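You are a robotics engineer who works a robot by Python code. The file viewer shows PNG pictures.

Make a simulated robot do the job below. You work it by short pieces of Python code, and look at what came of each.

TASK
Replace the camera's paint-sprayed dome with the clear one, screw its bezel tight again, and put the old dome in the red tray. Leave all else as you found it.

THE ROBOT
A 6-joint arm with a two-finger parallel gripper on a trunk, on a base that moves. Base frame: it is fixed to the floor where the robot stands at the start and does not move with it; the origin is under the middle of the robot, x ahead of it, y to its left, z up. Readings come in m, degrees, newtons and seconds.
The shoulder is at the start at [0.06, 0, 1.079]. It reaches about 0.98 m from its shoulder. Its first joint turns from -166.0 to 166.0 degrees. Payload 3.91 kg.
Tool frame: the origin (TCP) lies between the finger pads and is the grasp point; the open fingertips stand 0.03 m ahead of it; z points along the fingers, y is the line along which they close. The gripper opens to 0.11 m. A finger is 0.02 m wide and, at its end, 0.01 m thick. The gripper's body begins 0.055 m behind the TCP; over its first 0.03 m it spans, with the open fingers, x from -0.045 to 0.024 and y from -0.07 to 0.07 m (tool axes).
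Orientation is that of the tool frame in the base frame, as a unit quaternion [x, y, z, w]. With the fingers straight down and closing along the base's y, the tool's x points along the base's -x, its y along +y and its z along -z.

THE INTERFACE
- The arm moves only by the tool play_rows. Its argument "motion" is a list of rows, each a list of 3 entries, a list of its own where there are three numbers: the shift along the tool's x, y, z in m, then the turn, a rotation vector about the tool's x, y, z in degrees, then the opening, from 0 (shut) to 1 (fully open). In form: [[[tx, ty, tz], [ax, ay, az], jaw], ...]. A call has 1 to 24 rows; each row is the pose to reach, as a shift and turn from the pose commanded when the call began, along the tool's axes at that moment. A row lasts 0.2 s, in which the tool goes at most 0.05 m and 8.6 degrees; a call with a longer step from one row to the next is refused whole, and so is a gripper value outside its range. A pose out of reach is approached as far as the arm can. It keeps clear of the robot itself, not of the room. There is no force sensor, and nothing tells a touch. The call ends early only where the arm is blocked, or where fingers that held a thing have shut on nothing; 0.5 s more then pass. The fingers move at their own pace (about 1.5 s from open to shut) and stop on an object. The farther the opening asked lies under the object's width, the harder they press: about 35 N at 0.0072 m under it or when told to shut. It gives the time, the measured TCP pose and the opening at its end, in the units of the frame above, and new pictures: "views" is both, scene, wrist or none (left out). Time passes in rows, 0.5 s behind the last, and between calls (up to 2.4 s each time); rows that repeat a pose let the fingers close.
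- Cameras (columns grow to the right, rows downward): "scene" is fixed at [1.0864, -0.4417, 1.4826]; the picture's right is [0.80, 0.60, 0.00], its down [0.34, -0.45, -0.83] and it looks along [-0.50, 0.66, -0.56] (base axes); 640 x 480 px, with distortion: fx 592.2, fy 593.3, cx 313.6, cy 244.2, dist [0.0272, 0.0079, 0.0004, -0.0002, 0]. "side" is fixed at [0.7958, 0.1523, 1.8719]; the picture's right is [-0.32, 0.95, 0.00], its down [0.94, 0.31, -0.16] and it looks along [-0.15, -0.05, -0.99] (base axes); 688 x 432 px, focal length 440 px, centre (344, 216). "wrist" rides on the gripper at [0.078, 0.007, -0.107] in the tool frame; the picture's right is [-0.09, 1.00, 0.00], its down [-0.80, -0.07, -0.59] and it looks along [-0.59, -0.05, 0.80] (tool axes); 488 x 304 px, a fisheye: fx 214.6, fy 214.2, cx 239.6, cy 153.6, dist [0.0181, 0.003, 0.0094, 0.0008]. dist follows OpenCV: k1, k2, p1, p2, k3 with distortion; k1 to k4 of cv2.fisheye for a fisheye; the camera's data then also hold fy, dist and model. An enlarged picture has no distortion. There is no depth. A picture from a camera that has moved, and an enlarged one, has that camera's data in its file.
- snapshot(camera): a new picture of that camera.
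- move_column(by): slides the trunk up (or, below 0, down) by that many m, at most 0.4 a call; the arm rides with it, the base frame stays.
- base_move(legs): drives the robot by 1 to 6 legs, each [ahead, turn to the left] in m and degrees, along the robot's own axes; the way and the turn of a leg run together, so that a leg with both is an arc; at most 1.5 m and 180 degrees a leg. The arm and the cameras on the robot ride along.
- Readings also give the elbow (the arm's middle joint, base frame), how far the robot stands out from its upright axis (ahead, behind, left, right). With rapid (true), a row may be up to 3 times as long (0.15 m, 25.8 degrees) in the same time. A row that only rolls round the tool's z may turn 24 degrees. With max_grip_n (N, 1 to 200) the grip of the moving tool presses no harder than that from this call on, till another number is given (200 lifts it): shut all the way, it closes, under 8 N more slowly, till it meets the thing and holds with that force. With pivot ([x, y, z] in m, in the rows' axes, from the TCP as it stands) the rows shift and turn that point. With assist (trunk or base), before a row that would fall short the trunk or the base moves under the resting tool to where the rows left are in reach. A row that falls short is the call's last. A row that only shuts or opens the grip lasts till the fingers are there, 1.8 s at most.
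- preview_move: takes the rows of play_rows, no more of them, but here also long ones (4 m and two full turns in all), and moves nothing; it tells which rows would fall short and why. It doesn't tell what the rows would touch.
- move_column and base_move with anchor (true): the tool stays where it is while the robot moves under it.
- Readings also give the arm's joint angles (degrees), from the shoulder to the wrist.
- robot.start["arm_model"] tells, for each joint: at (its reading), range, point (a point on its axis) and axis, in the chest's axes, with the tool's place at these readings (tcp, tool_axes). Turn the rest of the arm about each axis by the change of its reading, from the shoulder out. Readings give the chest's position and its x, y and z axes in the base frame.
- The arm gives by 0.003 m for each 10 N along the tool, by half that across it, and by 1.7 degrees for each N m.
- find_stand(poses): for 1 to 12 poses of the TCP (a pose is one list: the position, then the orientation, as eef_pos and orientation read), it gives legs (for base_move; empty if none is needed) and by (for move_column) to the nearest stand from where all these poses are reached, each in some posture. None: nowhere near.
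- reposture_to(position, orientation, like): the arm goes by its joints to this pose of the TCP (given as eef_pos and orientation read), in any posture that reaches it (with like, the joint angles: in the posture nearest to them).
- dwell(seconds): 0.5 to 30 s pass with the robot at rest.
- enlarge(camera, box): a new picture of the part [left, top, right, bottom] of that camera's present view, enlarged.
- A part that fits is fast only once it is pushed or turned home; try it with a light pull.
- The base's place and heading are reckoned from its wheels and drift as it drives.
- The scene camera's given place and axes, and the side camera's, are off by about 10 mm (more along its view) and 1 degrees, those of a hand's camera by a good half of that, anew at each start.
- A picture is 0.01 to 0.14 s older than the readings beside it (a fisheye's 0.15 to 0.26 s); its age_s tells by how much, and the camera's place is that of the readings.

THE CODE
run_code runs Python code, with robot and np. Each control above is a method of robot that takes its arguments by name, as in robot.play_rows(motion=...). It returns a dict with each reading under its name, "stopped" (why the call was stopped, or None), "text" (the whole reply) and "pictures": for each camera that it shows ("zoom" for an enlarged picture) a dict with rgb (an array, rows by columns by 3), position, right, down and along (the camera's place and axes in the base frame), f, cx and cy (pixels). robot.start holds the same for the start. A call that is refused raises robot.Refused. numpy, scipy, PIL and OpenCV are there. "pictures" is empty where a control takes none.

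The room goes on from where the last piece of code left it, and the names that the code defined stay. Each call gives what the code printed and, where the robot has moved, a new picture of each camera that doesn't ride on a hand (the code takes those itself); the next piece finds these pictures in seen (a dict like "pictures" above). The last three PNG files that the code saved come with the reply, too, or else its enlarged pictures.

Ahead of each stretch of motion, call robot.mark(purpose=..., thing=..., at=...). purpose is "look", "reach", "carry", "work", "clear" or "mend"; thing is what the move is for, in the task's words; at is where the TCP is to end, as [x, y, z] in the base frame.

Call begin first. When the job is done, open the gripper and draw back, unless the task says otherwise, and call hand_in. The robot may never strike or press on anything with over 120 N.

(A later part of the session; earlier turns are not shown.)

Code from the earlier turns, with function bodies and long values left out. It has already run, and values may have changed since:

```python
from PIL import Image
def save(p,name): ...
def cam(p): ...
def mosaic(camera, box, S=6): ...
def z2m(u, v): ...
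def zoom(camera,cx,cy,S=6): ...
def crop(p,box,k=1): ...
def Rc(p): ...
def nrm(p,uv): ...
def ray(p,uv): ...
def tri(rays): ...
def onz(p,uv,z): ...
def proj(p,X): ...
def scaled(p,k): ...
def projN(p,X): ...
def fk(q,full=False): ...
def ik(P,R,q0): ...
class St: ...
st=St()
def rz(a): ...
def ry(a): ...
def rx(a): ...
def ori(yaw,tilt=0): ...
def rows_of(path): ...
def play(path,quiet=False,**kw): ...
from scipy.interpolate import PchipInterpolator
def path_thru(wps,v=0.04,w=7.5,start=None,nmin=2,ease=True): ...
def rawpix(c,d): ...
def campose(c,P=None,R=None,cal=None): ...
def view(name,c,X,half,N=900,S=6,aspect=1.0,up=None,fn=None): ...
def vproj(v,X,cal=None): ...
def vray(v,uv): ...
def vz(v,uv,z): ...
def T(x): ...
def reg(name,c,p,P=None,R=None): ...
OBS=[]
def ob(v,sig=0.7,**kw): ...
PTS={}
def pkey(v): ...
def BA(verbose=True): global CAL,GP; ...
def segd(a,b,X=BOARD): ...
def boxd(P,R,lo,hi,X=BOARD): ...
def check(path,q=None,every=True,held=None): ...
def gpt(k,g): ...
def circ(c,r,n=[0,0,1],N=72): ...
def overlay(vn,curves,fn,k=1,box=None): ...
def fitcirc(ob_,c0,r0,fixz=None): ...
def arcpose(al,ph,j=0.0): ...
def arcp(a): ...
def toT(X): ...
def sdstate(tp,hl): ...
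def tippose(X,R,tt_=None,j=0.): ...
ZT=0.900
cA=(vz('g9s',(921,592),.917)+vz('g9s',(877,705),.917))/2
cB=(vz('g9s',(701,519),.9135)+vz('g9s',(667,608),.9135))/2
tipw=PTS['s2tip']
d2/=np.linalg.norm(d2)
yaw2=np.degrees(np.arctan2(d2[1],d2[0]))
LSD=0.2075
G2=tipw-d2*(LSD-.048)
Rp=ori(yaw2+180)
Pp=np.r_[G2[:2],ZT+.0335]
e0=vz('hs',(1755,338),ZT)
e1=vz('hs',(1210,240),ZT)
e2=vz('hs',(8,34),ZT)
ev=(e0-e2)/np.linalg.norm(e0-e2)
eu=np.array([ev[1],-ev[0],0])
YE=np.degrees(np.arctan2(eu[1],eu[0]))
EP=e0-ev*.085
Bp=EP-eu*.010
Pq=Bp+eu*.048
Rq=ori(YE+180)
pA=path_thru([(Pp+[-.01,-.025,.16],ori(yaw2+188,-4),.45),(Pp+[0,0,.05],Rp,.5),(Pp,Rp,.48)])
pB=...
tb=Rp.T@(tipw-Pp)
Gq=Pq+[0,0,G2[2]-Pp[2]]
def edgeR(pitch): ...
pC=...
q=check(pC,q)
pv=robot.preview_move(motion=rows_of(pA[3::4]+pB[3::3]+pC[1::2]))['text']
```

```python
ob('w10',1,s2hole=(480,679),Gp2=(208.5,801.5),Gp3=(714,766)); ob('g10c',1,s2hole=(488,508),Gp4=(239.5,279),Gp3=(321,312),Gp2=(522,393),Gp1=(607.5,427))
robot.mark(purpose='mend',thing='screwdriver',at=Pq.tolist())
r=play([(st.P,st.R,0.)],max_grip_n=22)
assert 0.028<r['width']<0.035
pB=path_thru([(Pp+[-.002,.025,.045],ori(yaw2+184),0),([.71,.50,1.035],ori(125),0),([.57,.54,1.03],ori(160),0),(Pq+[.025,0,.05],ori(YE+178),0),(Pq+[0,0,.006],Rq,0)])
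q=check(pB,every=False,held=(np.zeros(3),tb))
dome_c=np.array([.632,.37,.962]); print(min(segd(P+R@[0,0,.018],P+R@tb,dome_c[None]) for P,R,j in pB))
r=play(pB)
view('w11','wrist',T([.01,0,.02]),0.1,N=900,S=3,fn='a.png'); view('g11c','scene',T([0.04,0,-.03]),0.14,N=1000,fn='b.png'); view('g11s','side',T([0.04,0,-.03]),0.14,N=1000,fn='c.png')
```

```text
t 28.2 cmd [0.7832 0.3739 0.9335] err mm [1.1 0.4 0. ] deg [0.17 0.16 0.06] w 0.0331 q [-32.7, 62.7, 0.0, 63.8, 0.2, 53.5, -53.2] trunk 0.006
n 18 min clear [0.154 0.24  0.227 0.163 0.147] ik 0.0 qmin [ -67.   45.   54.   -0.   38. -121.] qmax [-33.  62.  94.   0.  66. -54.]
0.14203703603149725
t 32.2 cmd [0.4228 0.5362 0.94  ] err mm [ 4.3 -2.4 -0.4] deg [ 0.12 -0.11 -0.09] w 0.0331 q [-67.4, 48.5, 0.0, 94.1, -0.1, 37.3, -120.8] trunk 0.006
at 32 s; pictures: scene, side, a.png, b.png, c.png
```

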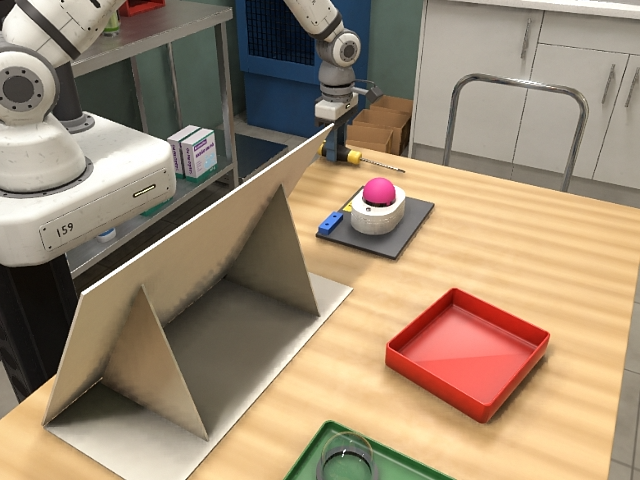

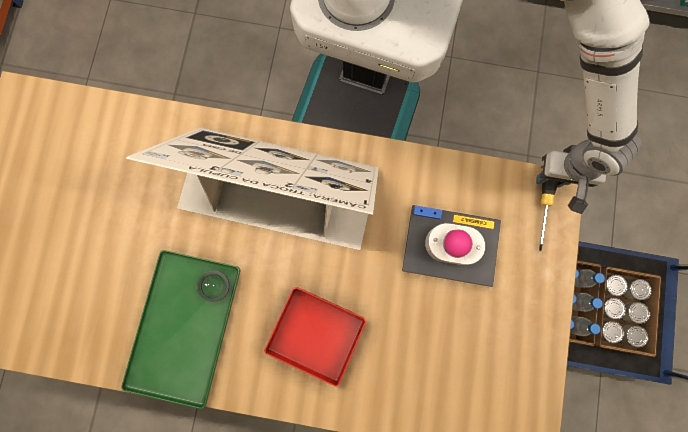

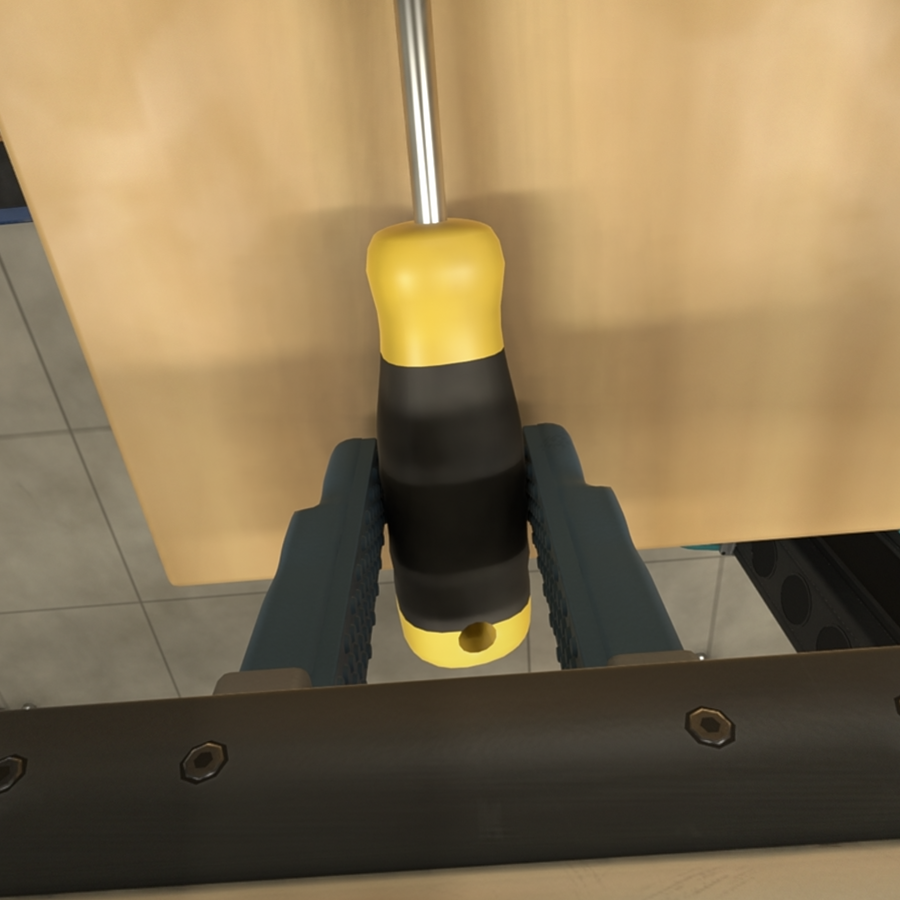

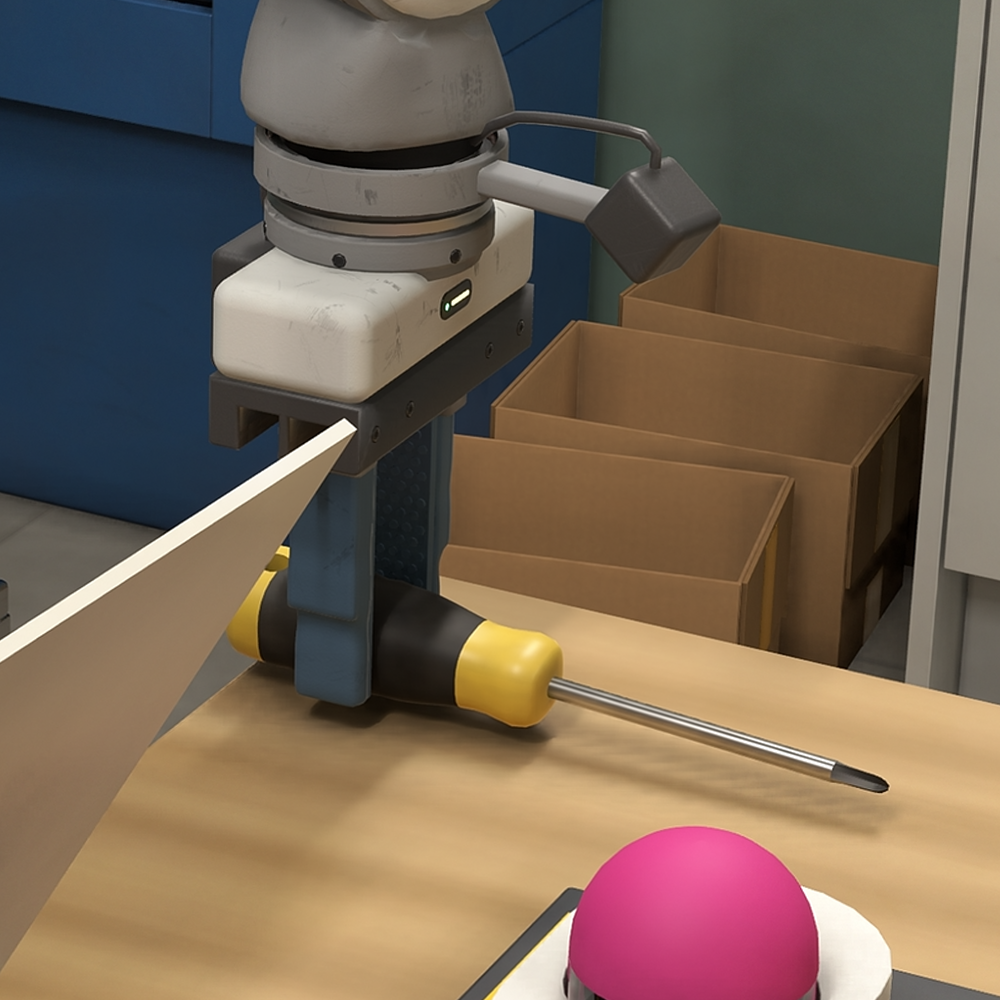

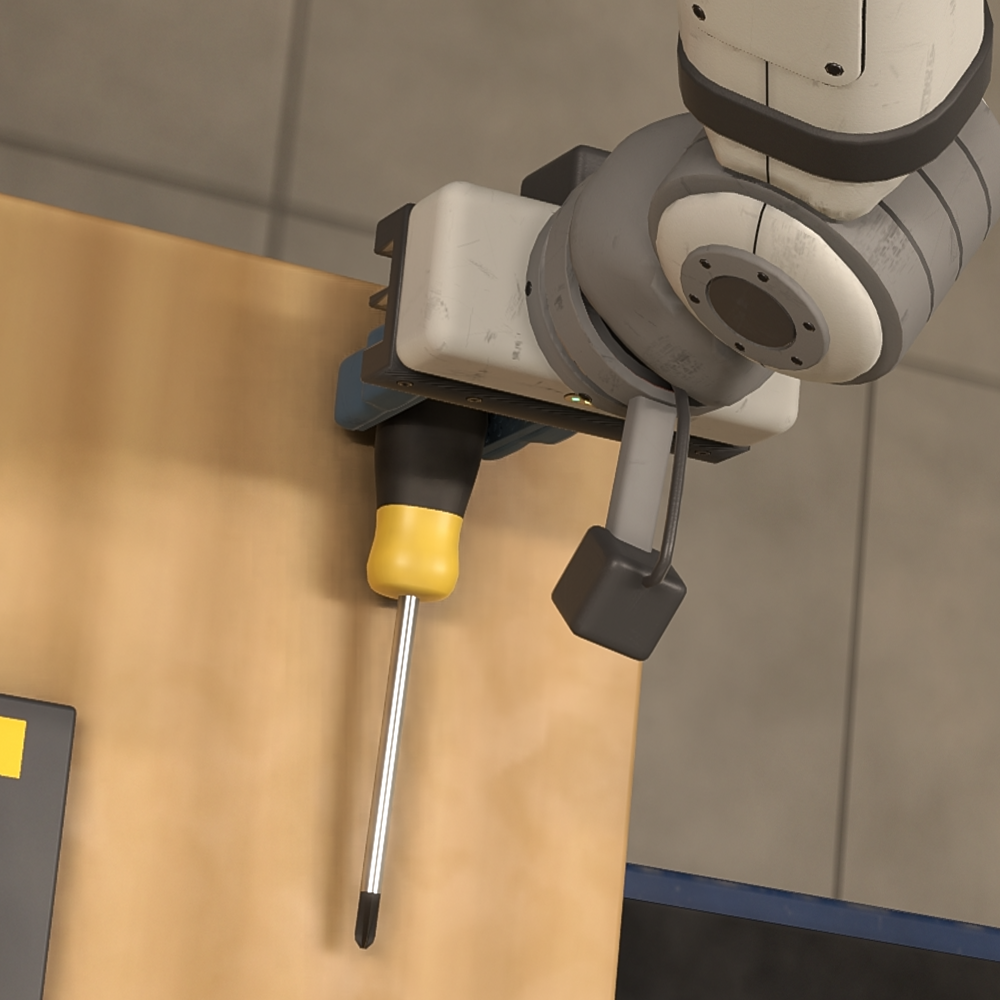

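```python
print(st.r['text']); print(fk(st.q)[0]-st.P)
ob('w11',1.2,tab=(172,586),Gp2=(204,762),Gp3=(710,727)); ob('g11c',1,Gp4=(375.5,434),Gp3=(410,408.5),Gp2=(489,350.5),Gp1=(521,327),Hs3tip=(890,788),Hs3blk=(832,771.5)); ob('g11s',1,Gp4=(404,385),Gp3=(474,400),Hs3tip=(363.5,949),Hs3blk=(370,892))
BA(False); print(PTS['Hs3tip'],PTS['Hs3blk'],PTS['tab'],PTS['screwA'])
print([toT(vz('w11',uv,ZT)) for uv in [(275,579),(640,550),(899,528)]])
```

```text
t: 32.2
eef_pos: [0.4271, 0.5338, 0.9396]
orientation: [0.997, 0.073, 0.001, -0.001]
width: 0.0331
joint angles: [-67.4, 48.5, 0.0, 94.1, -0.1, 37.3, -120.8]
elbow: [0.324, 0.3034, 1.4142]
joints allow a turn about the tool's z of: [290.0, -50.0]
trunk travel left (down, up): [-0.604, 0.006]
robot x, y, heading: [0.141, -0.0, -0.0]
stands out: [0.385, 0.26, 0.594, 0.263]
chest position: [0.1411, 0.0009, 1.178]
chest axes: [[1.0, -0.0022, -0.0001], [0.0022, 1.0, -0.0002], [0.0001, 0.0002, 1.0]]
[ 0.0003 -0.0011 -0.0002]
rms 0.5510419623495126 G [ 0.0232  0.0459  0.0252 -0.0644  0.0095  0.0557  0.0298]
  bad c2 b2 [-2.8223  0.5307]
  bad hs tab [-2.61   -0.3912]
side [-6.44  8.55  5.12  0.71 -0.28 -0.06] sd [0.69 0.71 0.61 0.05 0.05 0.03]
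scene [ 3.61  7.98 -7.79  0.24  0.15 -0.14] sd [0.5  0.43 0.66 0.04 0.05 0.03]
wrist [ 2.09 -3.48 -0.24 -0.4   0.04  0.11] sd [0.23 0.08 0.43 0.04 0.06 0.05]
 pose [ 0.5511 -0.0716  1.247 ] [-0.19 -0.12  0.14] [-0.01  0.09  0.05]
 pose [ 0.4111 -0.0716  1.147 ] [-2.61 -0.02  0.08] [0.05 0.07 0.03]
 pose [ 0.885 -0.155  1.08 ] [ 0.6  -0.03 -0.01] [-0.02 -0.01 -0.  ]
 pose [ 0.8997 -0.1517  0.9389] [-0.31 -0.07  0.36] [-0.04 -0.02 -0.01]
 pose [ 0.9574 -0.1477  1.0697] [-0.14 -0.05 -0.76] [ 0.01 -0.02 -0.01]
 pose [0.7171 0.2505 1.2295] [0.03 0.14 0.13] [ 0.01 -0.02 -0.05]
 pose [0.7832 0.3739 0.9335] [-0.12  0.78  0.57] [-0.   -0.    0.01]
 pose [0.4228 0.5362 0.94  ] [ 0.35 -0.58 -0.63] [ 0.08  0.07 -0.02]
[0.1613 0.001  0.0279] [0.1447 0.0013 0.0269] [0.3723 0.6133 0.8994] [0.6386 0.3247 0.9549]
[array([-0.0387, -0.054 ,  0.04  ]), array([-0.0382,  0.0504,  0.04  ]), array([-0.0374,  0.1226,  0.04  ])]
at 32 s; pictures: none, as the robot has not moved
```

```python
robot.mark(purpose='mend',thing='screwdriver',at=Pq.tolist())
r=play([(Pq+[0,0,.002],Rq,0.),(Pq,Rq,0.),(Pq,Rq,.48)])
Gq=Pq+[0,0,-.0187]
ps=[3,9,16.5,24.5,32.5,40.5,48.5,56.5,64.5,72,79,84,86.7]
pC=[(Gq+eu*.001*(p/86.7)-edgeR(p)@[0,0,.0187*(1-p/86.7)]+np.array([0,0,.012*np.sin(np.pi*p/86.7)+.005*p/86.7]),edgeR(p),.48) for p in ps]
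print([round(min((P+R@[sx*.011,0,.03])[2] for sx in (1,-1)),4) for P,R,j in pC])
robot.mark(purpose='reach',thing='screwdriver',at=pC[-1][0].tolist())
r=play(pC); print(fk(st.q)[0]-st.P)
view('w12','wrist',T([0,0,.03]),0.07,N=1000,S=4,fn='a.png'); view('g12c','scene',T([0.02,0,.03]),0.14,N=1000,fn='b.png'); view('g12s','side',T([0.0,0,.03]),0.14,N=1000,fn='c.png')
```

```text
t 33.3 cmd [0.4228 0.5362 0.934 ] err mm [ 2.1 -0.6  0.3] deg [ 0.12 -0.11 -0.2 ] w 0.0531 q [-67.4, 49.1, 0.0, 93.9, -0.1, 37.0, -120.8] trunk 0.006
[np.float64(0.9043), np.float64(0.9049), np.float64(0.9056), np.float64(0.9064), np.float64(0.9069), np.float64(0.9072), np.float64(0.9072), np.float64(0.9071), np.float64(0.9069), np.float64(0.9068), np.float64(0.907), np.float64(0.9073), np.float64(0.9076)]
t 36.4 cmd [0.4238 0.5363 0.9203] err mm [ 0.8 -0.4 -0.3] deg [-0.02  0.11 -0.27] w 0.0531 q [-87.7, 69.3, 0.0, 97.6, -99.5, 84.3, -12.9] trunk 0.006
[-0.0008  0.0009  0.0007]
at 36 s; pictures: scene, side, a.png, b.png, c.png
```

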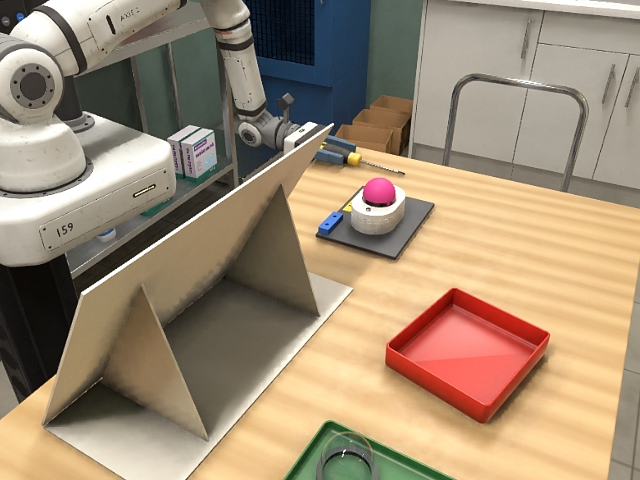

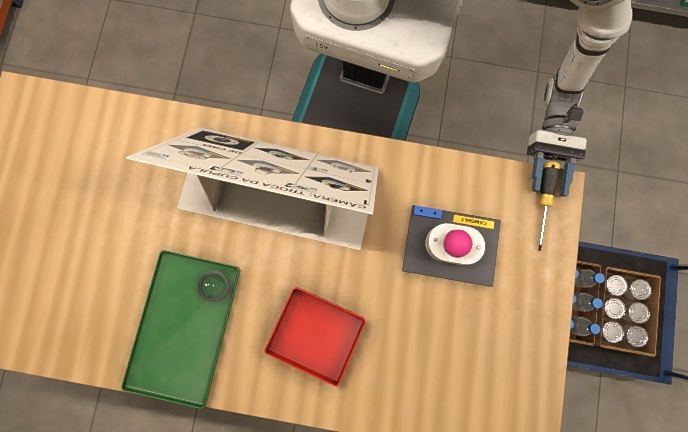

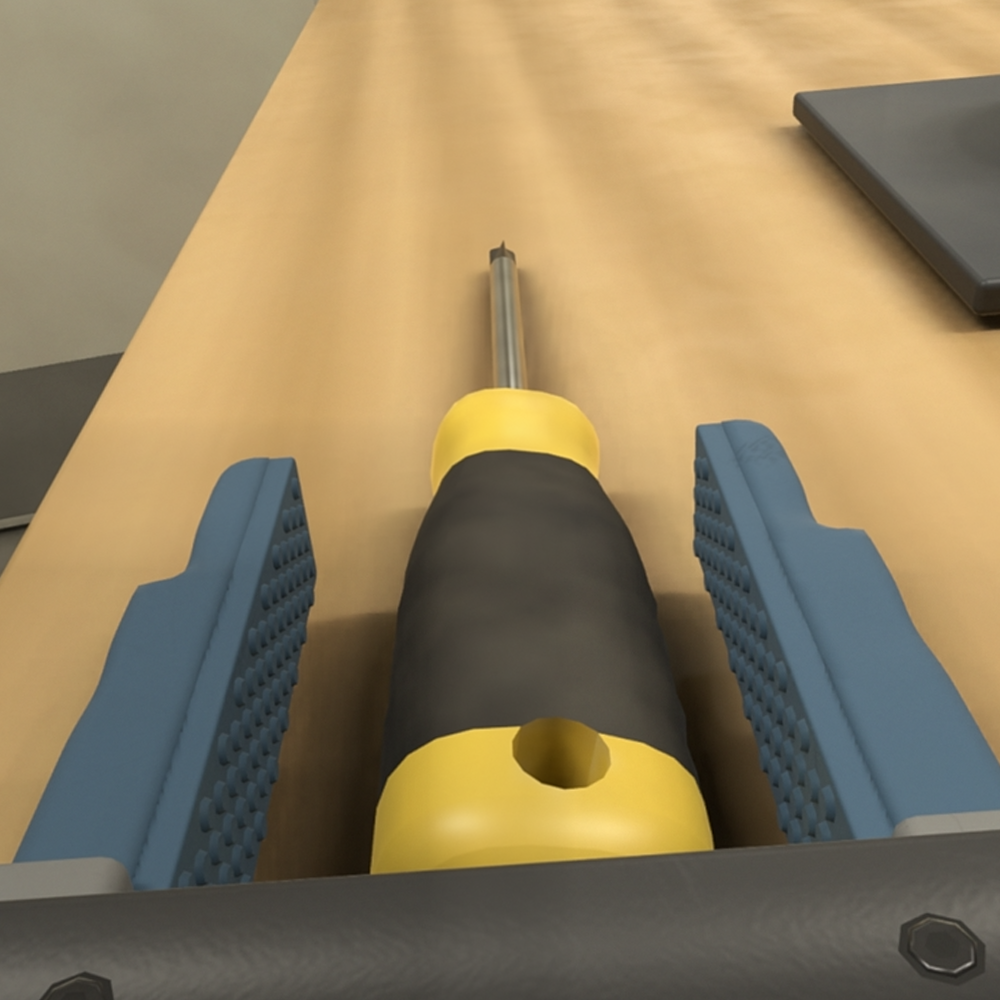

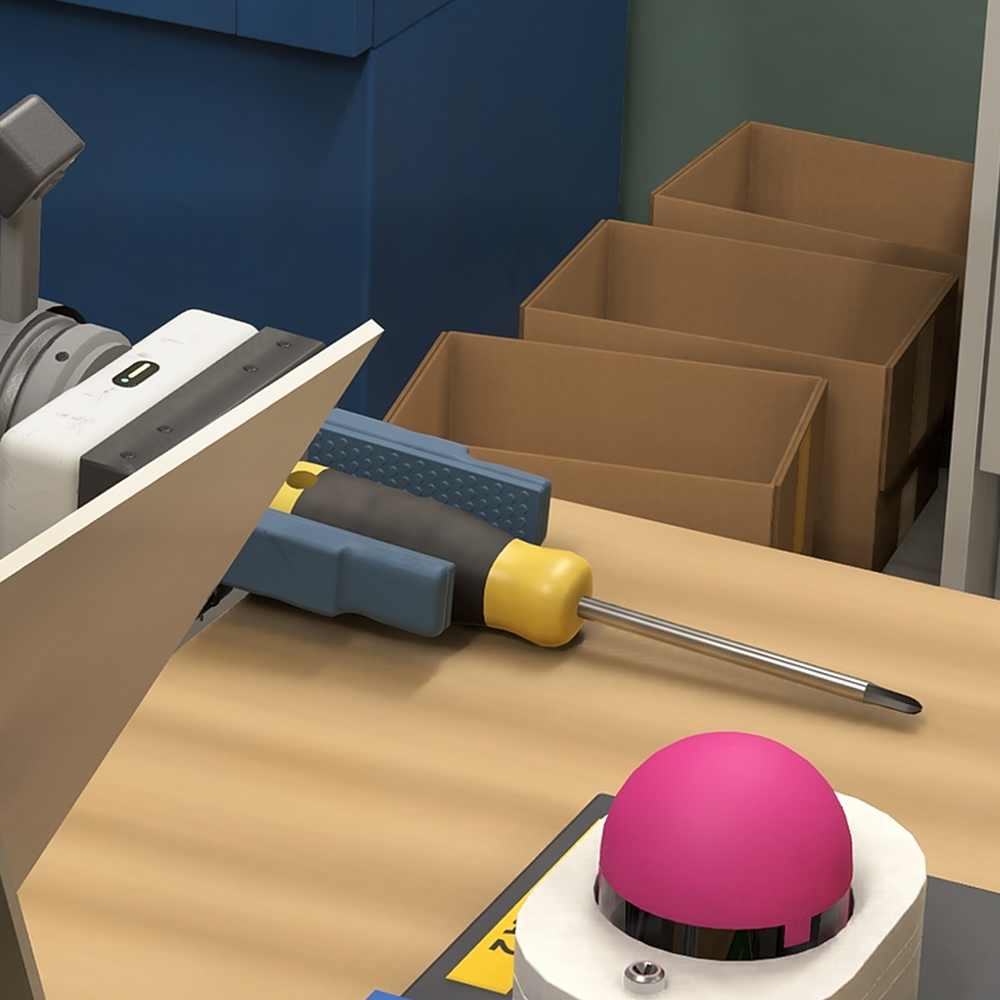

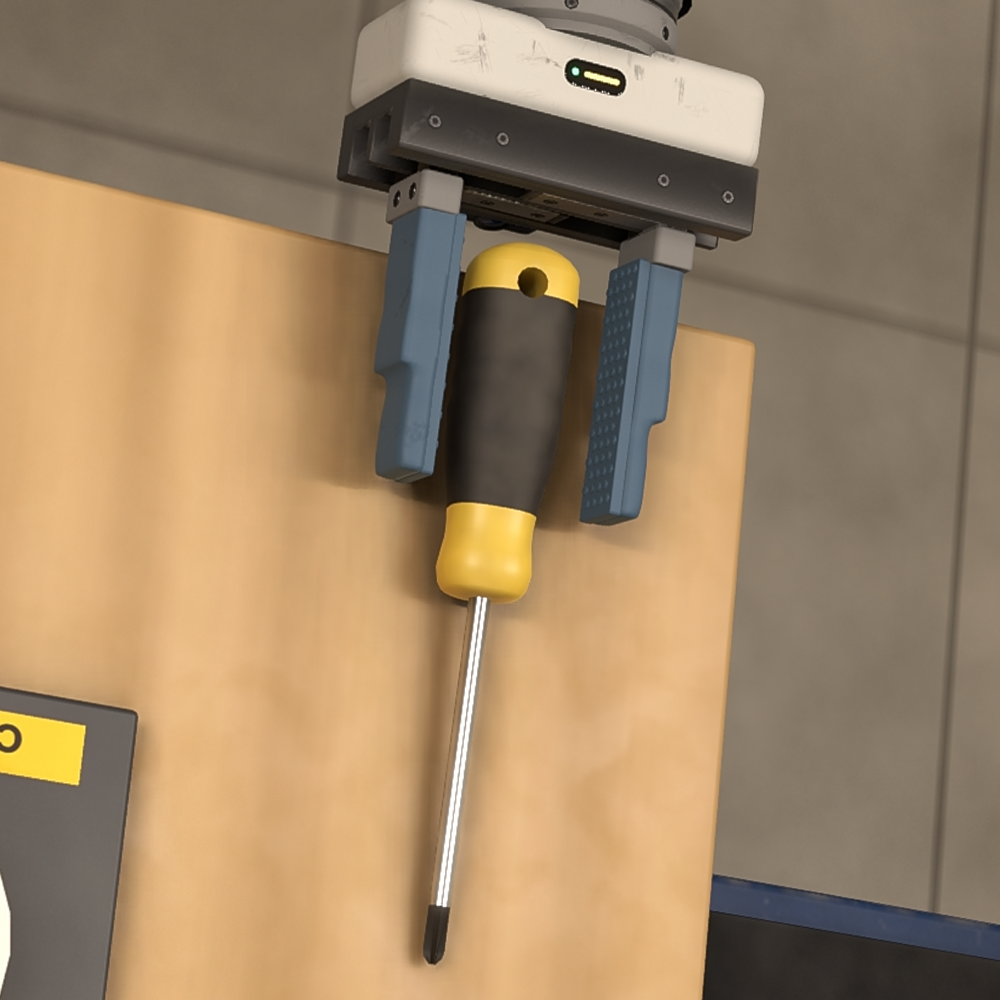

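```python
ob('g12c',.8,Hs4tip=(922,709),Hs4blk=(865,692),Hs4root=(580,606),Hs4hole=(302,480),Gp4=(127,456),Gp3=(165,429),Gp2=(250,368),Gp1=(283,345))
ob('g12s',.8,Hs4tip=(432,966),Hs4blk=(438,907),Hs4root=(481,600),Hs4hole=(533,282),Gp4=(435,121),Gp3=(503,138),Gp2=(663.5,180),Gp1=(728,197))
ob('w12',2,Hs4hole=(561,753),Gp3=(942,948)); ob('w12',2.5,Gtpm_531=(294,457),Gtpp_531=(696,425))
BA(False)
for k in ('Hs4tip','Hs4blk','Hs4root','Hs4hole'): print(k,PTS[k])
```

```text
rms 0.5588108669017194 G [ 0.0233  0.0459  0.0252 -0.0643  0.0096  0.0557  0.0299]
  bad c2 b2 [-2.8759  0.5144]
side [-6.85  9.08  4.16  0.66 -0.31 -0.02] sd [0.68 0.67 0.58 0.04 0.05 0.03]
scene [ 3.67  8.46 -7.93  0.22  0.13 -0.11] sd [0.48 0.43 0.63 0.03 0.04 0.03]
wrist [ 2.14 -3.47 -0.03 -0.39  0.03  0.12] sd [0.23 0.08 0.35 0.03 0.06 0.05]
 pose [ 0.5511 -0.0716  1.247 ] [-0.02 -0.14 -0.07] [-0.04  0.06  0.04]
 pose [ 0.4111 -0.0716  1.147 ] [-2.24 -0.21 -0.09] [0.04 0.04 0.02]
 pose [ 0.885 -0.155  1.08 ] [ 0.71 -0.05  0.1 ] [-0.03 -0.03 -0.01]
 pose [ 0.8997 -0.1517  0.9389] [-0.24 -0.13  0.53] [-0.05 -0.02 -0.01]
 pose [ 0.9574 -0.1477  1.0697] [-0.18  0.   -0.79] [ 0.01 -0.03 -0.  ]
 pose [0.7171 0.2505 1.2295] [-0.03 -0.02 -0.19] [-0.05 -0.05 -0.02]
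 pose [0.7832 0.3739 0.9335] [-0.09  0.5   0.44] [-0.01 -0.01  0.02]
 pose [0.4228 0.5362 0.94  ] [ 0.57 -1.51 -0.8 ] [ 0.08  0.08 -0.02]
 pose [0.4238 0.5363 0.9203] [-0.42  0.85  0.58] [-0.01 -0.   -0.06]
Hs4tip [-0.0057  0.0029  0.1613]
Hs4blk [-0.0053  0.0035  0.145 ]
Hs4root [-0.0059  0.0019  0.0583]
Hs4hole [ 0.0088  0.0047 -0.0304]
at 36 s; pictures: none, as the robot has not moved
```

```python
Pe=T([-.0056,.0012,.0075]); Re=st.R@rx(-0.5)
robot.mark(purpose='reach',thing='screwdriver',at=Pe.tolist())
r=play([(st.P*.4+Pe*.6,Re,.43),(Pe,Re,.38),(Pe,Re,0.)],max_grip_n=200); print(fk(st.q)[0]-st.P)
P_edge,R_edge=st.P.copy(),st.R.copy()
view('w13','wrist',T([0,0,.03]),0.07,N=1000,S=4,fn='a.png'); view('g13c','scene',T([0.02,0,.03]),0.14,N=1000,fn='b.png'); view('g13s','side',T([0.0,0,.03]),0.14,N=1000,fn='c.png')
```

```text
t 37.9 cmd [0.431  0.5362 0.9143] err mm [ 1.2  0.7 -0.5] deg [-0.09  0.19 -0.34] w 0.0326 q [-86.9, 70.3, 0.0, 96.5, -99.8, 84.2, -13.1] trunk 0.006
[-0.0007  0.0014  0.0001]
at 38 s; pictures: scene, side, a.png, b.png, c.png
```

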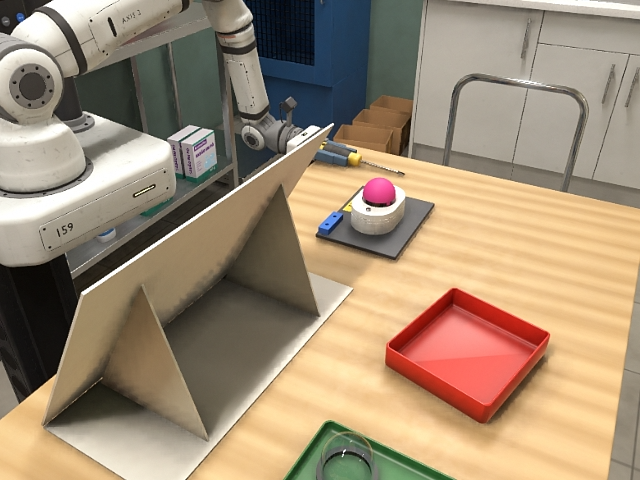

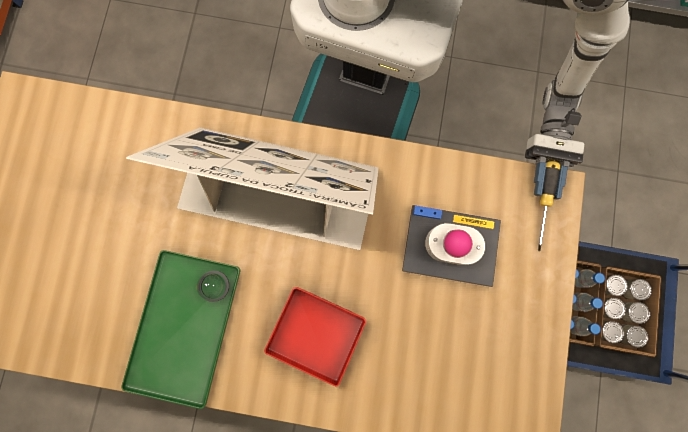

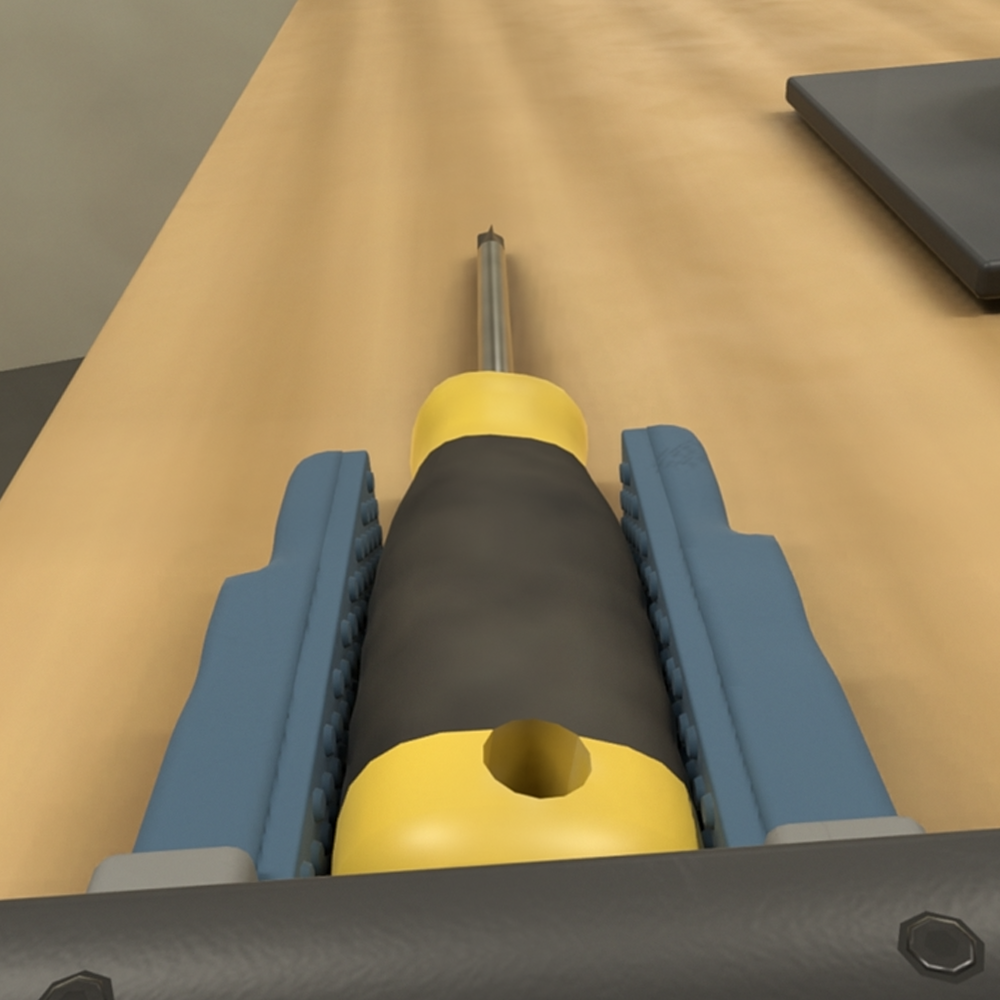

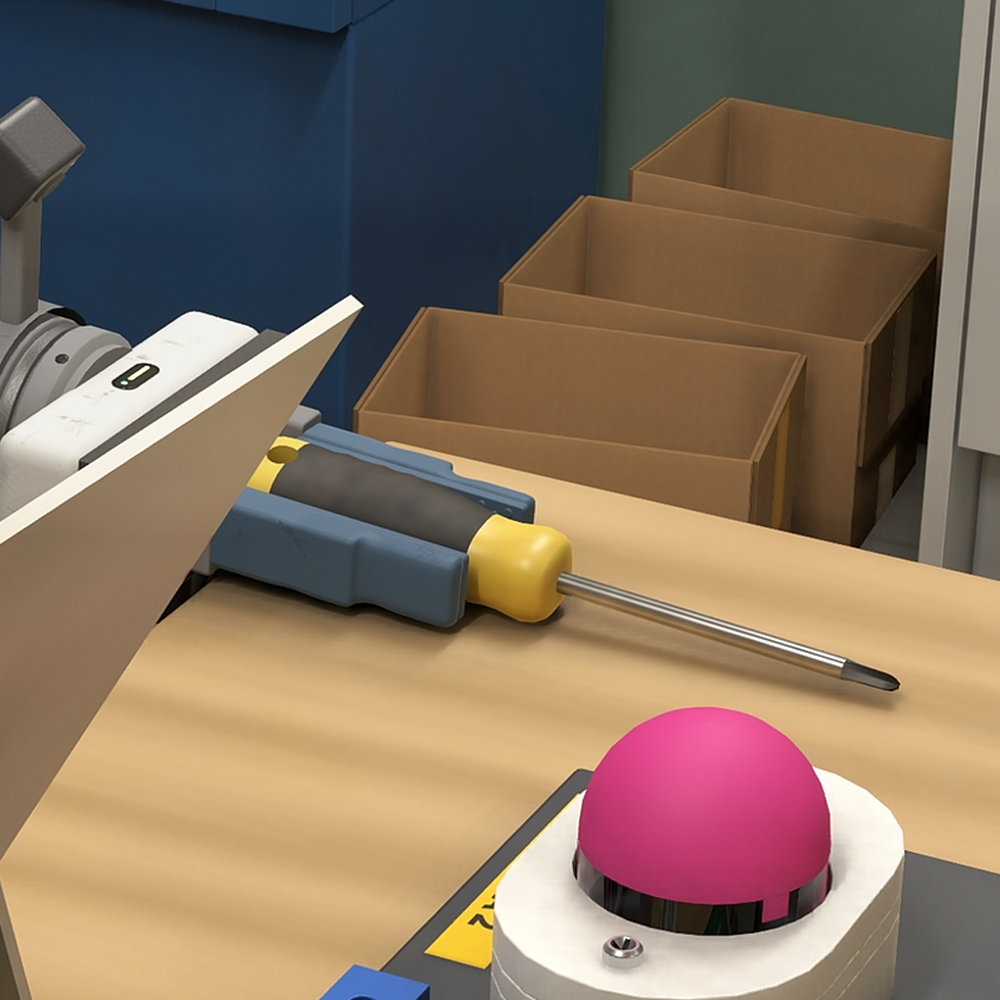

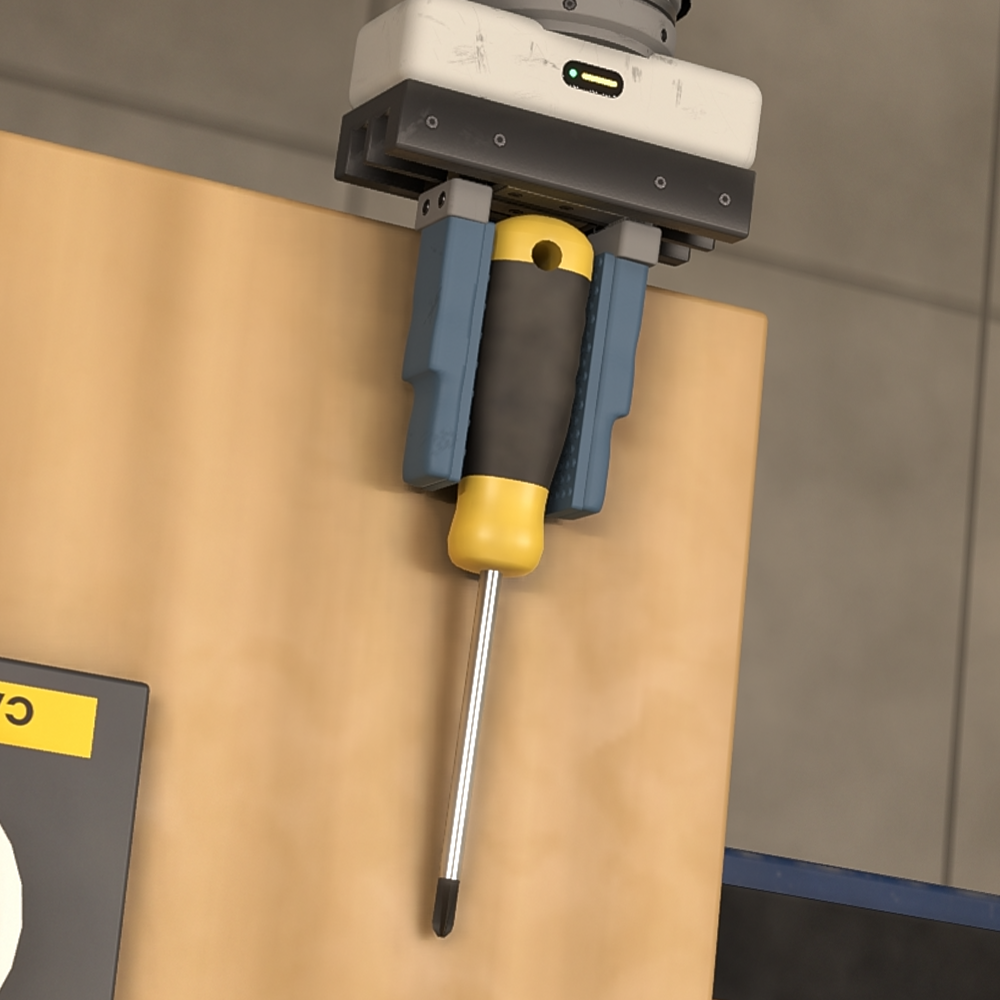

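```python
tt=np.array([0,0,.154]); A=PTS['screwA'].copy(); print(A)
def orr(yaw,pitch,roll): return ori(yaw,-pitch)@rz(roll)
Y0=-120
wp=[(st.P+[0.003,0,.05],orr(YE+180,84,4),0.),([.49,.50,1.09],orr(165,55,-5+60),0.),tippose([.635,.34,1.04],orr(130,15,200)),tippose(A+[0,0,.015],ori(Y0))]
q=st.q
for P,R,j in wp[:2]:
    q,e=ik(P,R,q); print(q.round(),P+R@tt)
q0,_=ik(st.P,st.R,st.q); q1,_=ik(*wp[0][:2],q0)
q3,_=ik(*tippose(A+[0,0,.06],ori(Y0+15))[:2],[-36,25,0,85,0,70,141]); q4,_=ik(*wp[3][:2],q3); print(q0,q1,q3,q4)
def jpath(qs,ss,j=0.,v=.042,w=8.2):
    f=PchipInterpolator(ss,np.array(qs)); W=[fk(f(s))+(j,) for s in np.linspace(ss[0],ss[-1],120)[1:]]
    return W
q2=np.array([-58,33,0,95,-48,66,55.])
W=jpath([q0,q1,q2,q3,q4],[0,.1,.52,.92,1]); W[-1]=wp[3]
pD=path_thru(W,v=.042,w=8.3)
q=check(pD,held=(np.zeros(3),tt)); print(np.array([P+R@tt for P,R,j in pD]))
```

```text
[0.6389 0.324  0.9548]
[ -86.   62.    0.  102. -100.   81.  -11.] [0.5855 0.5587 0.9482]
[-77.  40.   0.  99. -64.  65.   9.] [0.6119 0.4674 1.0017]
[ -86.8045   70.2828    0.       96.8509 -100.1637   84.3122  -12.7254] [ -86.3396   62.2151    0.      102.2294 -100.1029   80.9853  -11.4089] [-36.4486  25.3564   0.      94.3341  -0.      60.3194 141.4386] [-36.4486  28.2626   0.      97.3231   0.      54.4244 156.4386]
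[0.431 0.534 0.929] [ -87.   68.   99. -100.   83.  -13.] fore,wrist,upper,hand,held,ik [0.451 0.405 0.42  0.318 0.386 0.   ]
[0.434 0.535 0.962] [ -86.   62.  102. -100.   81.  -11.] fore,wrist,upper,hand,held,ik [0.455 0.408 0.42  0.321 0.388 0.   ]
[0.445 0.544 0.997] [-85.  58. 102. -99.  79.  -9.] fore,wrist,upper,hand,held,ik [0.467 0.419 0.42  0.331 0.394 0.   ]
[0.461 0.542 1.02 ] [-84.  55. 101. -96.  78.  -5.] fore,wrist,upper,hand,held,ik [0.472 0.42  0.42  0.329 0.386 0.   ]
[0.477 0.536 1.038] [-82.  53. 101. -93.  77.  -2.] fore,wrist,upper,hand,held,ik [0.472 0.417 0.42  0.325 0.374 0.   ]
[0.492 0.529 1.053] [-80.  51. 100. -90.  76.   2.] fore,wrist,upper,hand,held,ik [0.47  0.411 0.42  0.32  0.359 0.   ]
[0.507 0.519 1.066] [-79.  49. 100. -87.  75.   5.] fore,wrist,upper,hand,held,ik [0.465 0.404 0.42  0.315 0.344 0.   ]
[0.521 0.509 1.078] [-77.  47.  99. -84.  74.   9.] fore,wrist,upper,hand,held,ik [0.46  0.396 0.42  0.311 0.327 0.   ]
[0.533 0.499 1.088] [-75.  45.  99. -81.  73.  13.] fore,wrist,upper,hand,held,ik [0.453 0.387 0.42  0.308 0.311 0.   ]
[0.545 0.488 1.097] [-73.  44.  98. -77.  72.  17.] fore,wrist,upper,hand,held,ik [0.446 0.378 0.42  0.301 0.295 0.   ]
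[0.556 0.477 1.106] [-72.  42.  98. -74.  71.  21.] fore,wrist,upper,hand,held,ik [0.438 0.368 0.42  0.29  0.28  0.   ]
[0.566 0.467 1.113] [-70.  41.  97. -71.  71.  25.] fore,wrist,upper,hand,held,ik [0.43  0.358 0.42  0.28  0.266 0.   ]
[0.574 0.456 1.12 ] [-68.  40.  97. -68.  70.  29.] fore,wrist,upper,hand,held,ik [0.421 0.347 0.42  0.269 0.253 0.   ]
[0.583 0.445 1.126] [-66.  38.  96. -65.  69.  33.] fore,wrist,upper,hand,held,ik [0.412 0.337 0.42  0.255 0.241 0.   ]
[0.59  0.435 1.131] [-65.  37.  96. -61.  68.  37.] fore,wrist,upper,hand,held,ik [0.404 0.327 0.42  0.242 0.229 0.   ]
[0.596 0.425 1.136] [-63.  36.  96. -58.  68.  41.] fore,wrist,upper,hand,held,ik [0.395 0.316 0.42  0.23  0.219 0.   ]
[0.602 0.415 1.14 ] [-62.  35.  95. -55.  67.  45.] fore,wrist,upper,hand,held,ik [0.386 0.306 0.42  0.219 0.209 0.   ]
[0.607 0.406 1.143] [-60.  34.  95. -52.  67.  49.] fore,wrist,upper,hand,held,ik [0.377 0.296 0.42  0.208 0.2   0.   ]
[0.61  0.397 1.146] [-58.  33.  95. -49.  66.  54.] fore,wrist,upper,hand,held,ik [0.369 0.285 0.42  0.199 0.192 0.   ]
[0.613 0.388 1.147] [-57.  32.  95. -46.  66.  59.] fore,wrist,upper,hand,held,ik [0.36  0.275 0.42  0.19  0.184 0.   ]
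[0.616 0.38  1.147] [-55.  32.  95. -42.  65.  63.] fore,wrist,upper,hand,held,ik [0.351 0.265 0.42  0.182 0.176 0.   ]
[0.618 0.371 1.148] [-54.  31.  95. -39.  65.  68.] fore,wrist,upper,hand,held,ik [0.342 0.256 0.42  0.175 0.169 0.   ]
[0.619 0.364 1.148] [-52.  30.  95. -36.  65.  72.] fore,wrist,upper,hand,held,ik [0.333 0.247 0.42  0.163 0.163 0.   ]
[0.62  0.357 1.149] [-51.  30.  95. -32.  64.  77.] fore,wrist,upper,hand,held,ik [0.324 0.238 0.42  0.15  0.157 0.   ]
[0.621 0.351 1.15 ] [-49.  29.  95. -29.  64.  81.] fore,wrist,upper,hand,held,ik [0.316 0.23  0.42  0.139 0.153 0.   ]
[0.622 0.345 1.151] [-48.  29.  95. -26.  64.  86.] fore,wrist,upper,hand,held,ik [0.308 0.222 0.42  0.131 0.149 0.   ]
[0.623 0.34  1.152] [-46.  28.  95. -23.  64.  91.] fore,wrist,upper,hand,held,ik [0.3   0.215 0.42  0.127 0.147 0.   ]
[0.624 0.336 1.153] [-45.  28.  95. -19.  64.  95.] fore,wrist,upper,hand,held,ik [0.292 0.208 0.42  0.125 0.145 0.   ]
[0.625 0.332 1.155] [-43.  27.  94. -16.  63. 100.] fore,wrist,upper,hand,held,ik [0.285 0.202 0.42  0.127 0.145 0.   ]
[0.626 0.329 1.157] [-42.  27.  94. -13.  63. 105.] fore,wrist,upper,hand,held,ik [0.279 0.197 0.42  0.128 0.145 0.   ]
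[0.627 0.326 1.159] [-41.  27.  94. -10.  63. 110.] fore,wrist,upper,hand,held,ik [0.273 0.192 0.42  0.128 0.146 0.   ]
[0.629 0.325 1.161] [-40.  26.  94.  -7.  63. 115.] fore,wrist,upper,hand,held,ik [0.269 0.188 0.42  0.126 0.148 0.   ]
[0.631 0.323 1.164] [-39.  26.  94.  -5.  62. 121.] fore,wrist,upper,hand,held,ik [0.264 0.184 0.42  0.123 0.15  0.   ]
[0.633 0.323 1.166] [-38.  26.  94.  -3.  62. 127.] fore,wrist,upper,hand,held,ik [0.261 0.181 0.42  0.118 0.151 0.   ]
[0.636 0.323 1.168] [-37.  25.  94.  -1.  61. 133.] fore,wrist,upper,hand,held,ik [0.258 0.18  0.42  0.113 0.153 0.   ]
[0.639 0.324 1.169] [-36.  25.  94.  -0.  60. 141.] fore,wrist,upper,hand,held,ik [0.257 0.179 0.42  0.107 0.154 0.   ]
[0.64  0.325 1.154] [-36.  26.  95.  -0.  58. 149.] fore,wrist,upper,hand,held,ik [0.245 0.172 0.42  0.092 0.155 0.   ]
[0.639 0.324 1.132] [-36.  28.  97.  -0.  55. 154.] fore,wrist,upper,hand,held,ik [0.229 0.164 0.42  0.077 0.155 0.   ]
[0.639 0.324 1.124] [-36.  28.  97.   0.  54. 156.] fore,wrist,upper,hand,held,ik [0.223 0.161 0.42  0.073 0.155 0.   ]
n 39 min clear [0.223 0.161 0.42  0.073 0.145] ik 0.0 qmin [ -87.   25.   94. -100.   54.  -13.] qmax [-36.  68. 102.   0.  83. 156.]
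[[0.5831 0.5557 0.9178]
 [0.5853 0.5579 0.9465]
 [0.597  0.5625 0.977 ]
 [0.6129 0.5526 0.9958]
 [0.6283 0.5382 1.0092]
 [0.6425 0.5217 1.0193]
 [0.6551 0.5042 1.0271]
 [0.6661 0.4864 1.0329]
 [0.6754 0.4686 1.0372]
 [0.6832 0.4512 1.0402]
 [0.6894 0.4344 1.0422]
 [0.6941 0.4183 1.0433]
 [0.6976 0.4033 1.0437]
 [0.6999 0.3892 1.0434]
 [0.701  0.3762 1.0426]
 [0.7012 0.3642 1.0413]
 [0.7004 0.3533 1.0395]
 [0.6987 0.3434 1.037 ]
 [0.6959 0.3343 1.0339]
 [0.6921 0.3258 1.0299]
 [0.6875 0.3179 1.0258]
 [0.6821 0.3109 1.0218]
 [0.6763 0.3051 1.018 ]
 [0.6703 0.3005 1.0147]
 [0.6642 0.2972 1.0118]
 [0.6582 0.2952 1.0095]
 [0.6525 0.2944 1.0077]
 [0.6472 0.2947 1.0067]
 [0.6426 0.2962 1.0063]
 [0.6386 0.2985 1.0065]
 [0.6355 0.3017 1.0073]
 [0.6334 0.3056 1.0086]
 [0.6324 0.3099 1.0103]
 [0.6327 0.3145 1.0122]
 [0.6345 0.3191 1.0139]
 [0.6384 0.3236 1.0148]
 [0.6409 0.3255 0.9997]
 [0.6395 0.3245 0.9779]
 [0.6389 0.324  0.9698]]
at 38 s; pictures: none, as the robot has not moved
```

```python
W[-1]=tippose(A+[0,0,.012],ori(Y0)); pD=path_thru(W,v=.045,w=8.45)
robot.mark(purpose='carry',thing='screwdriver',at=pD[-1][0].tolist())
r=play(pD); print(fk(st.q)[0]-st.P)
def trio(tag,X,half=.02,N=600,fn='a.png'):
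    ims=[view(tag+c[:2],c,X,half,N=N,up=[0,0,1] if c=='scene' else None)['rgb'] for c in ('scene','side','wrist')]
    Image.fromarray(np.hstack(ims)).save(fn)
trio('t14',A+[0,0,.008]); view('w14','wrist',T([0,0,.18]),0.13,N=1200,fn='b.png'); view('g14c','scene',T([0,0,.03]),0.09,N=700,aspect=1.9,up=[0,0,1],fn='c.png')
```

```text
t 42.2 cmd [0.6121 0.3922 1.1462] err mm [ 1.6 -0.6 -1.8] deg [ 0.14  0.05 -0.24] w 0.0326 q [-57.5, 32.8, 0.0, 94.9, -46.9, 65.8, 56.7] trunk 0.006
t 46.4 cmd [0.6389 0.324  1.1208] err mm [ 2.6  1.  -1.8] deg [ 0.17 -0.3  -0.1 ] w 0.0326 q [-36.5, 28.5, 0.0, 97.7, 0.0, 53.7, 156.5] trunk 0.006
[-0.0005  0.0003 -0.0014]
at 46 s; pictures: scene, side, a.png, b.png, c.png
```

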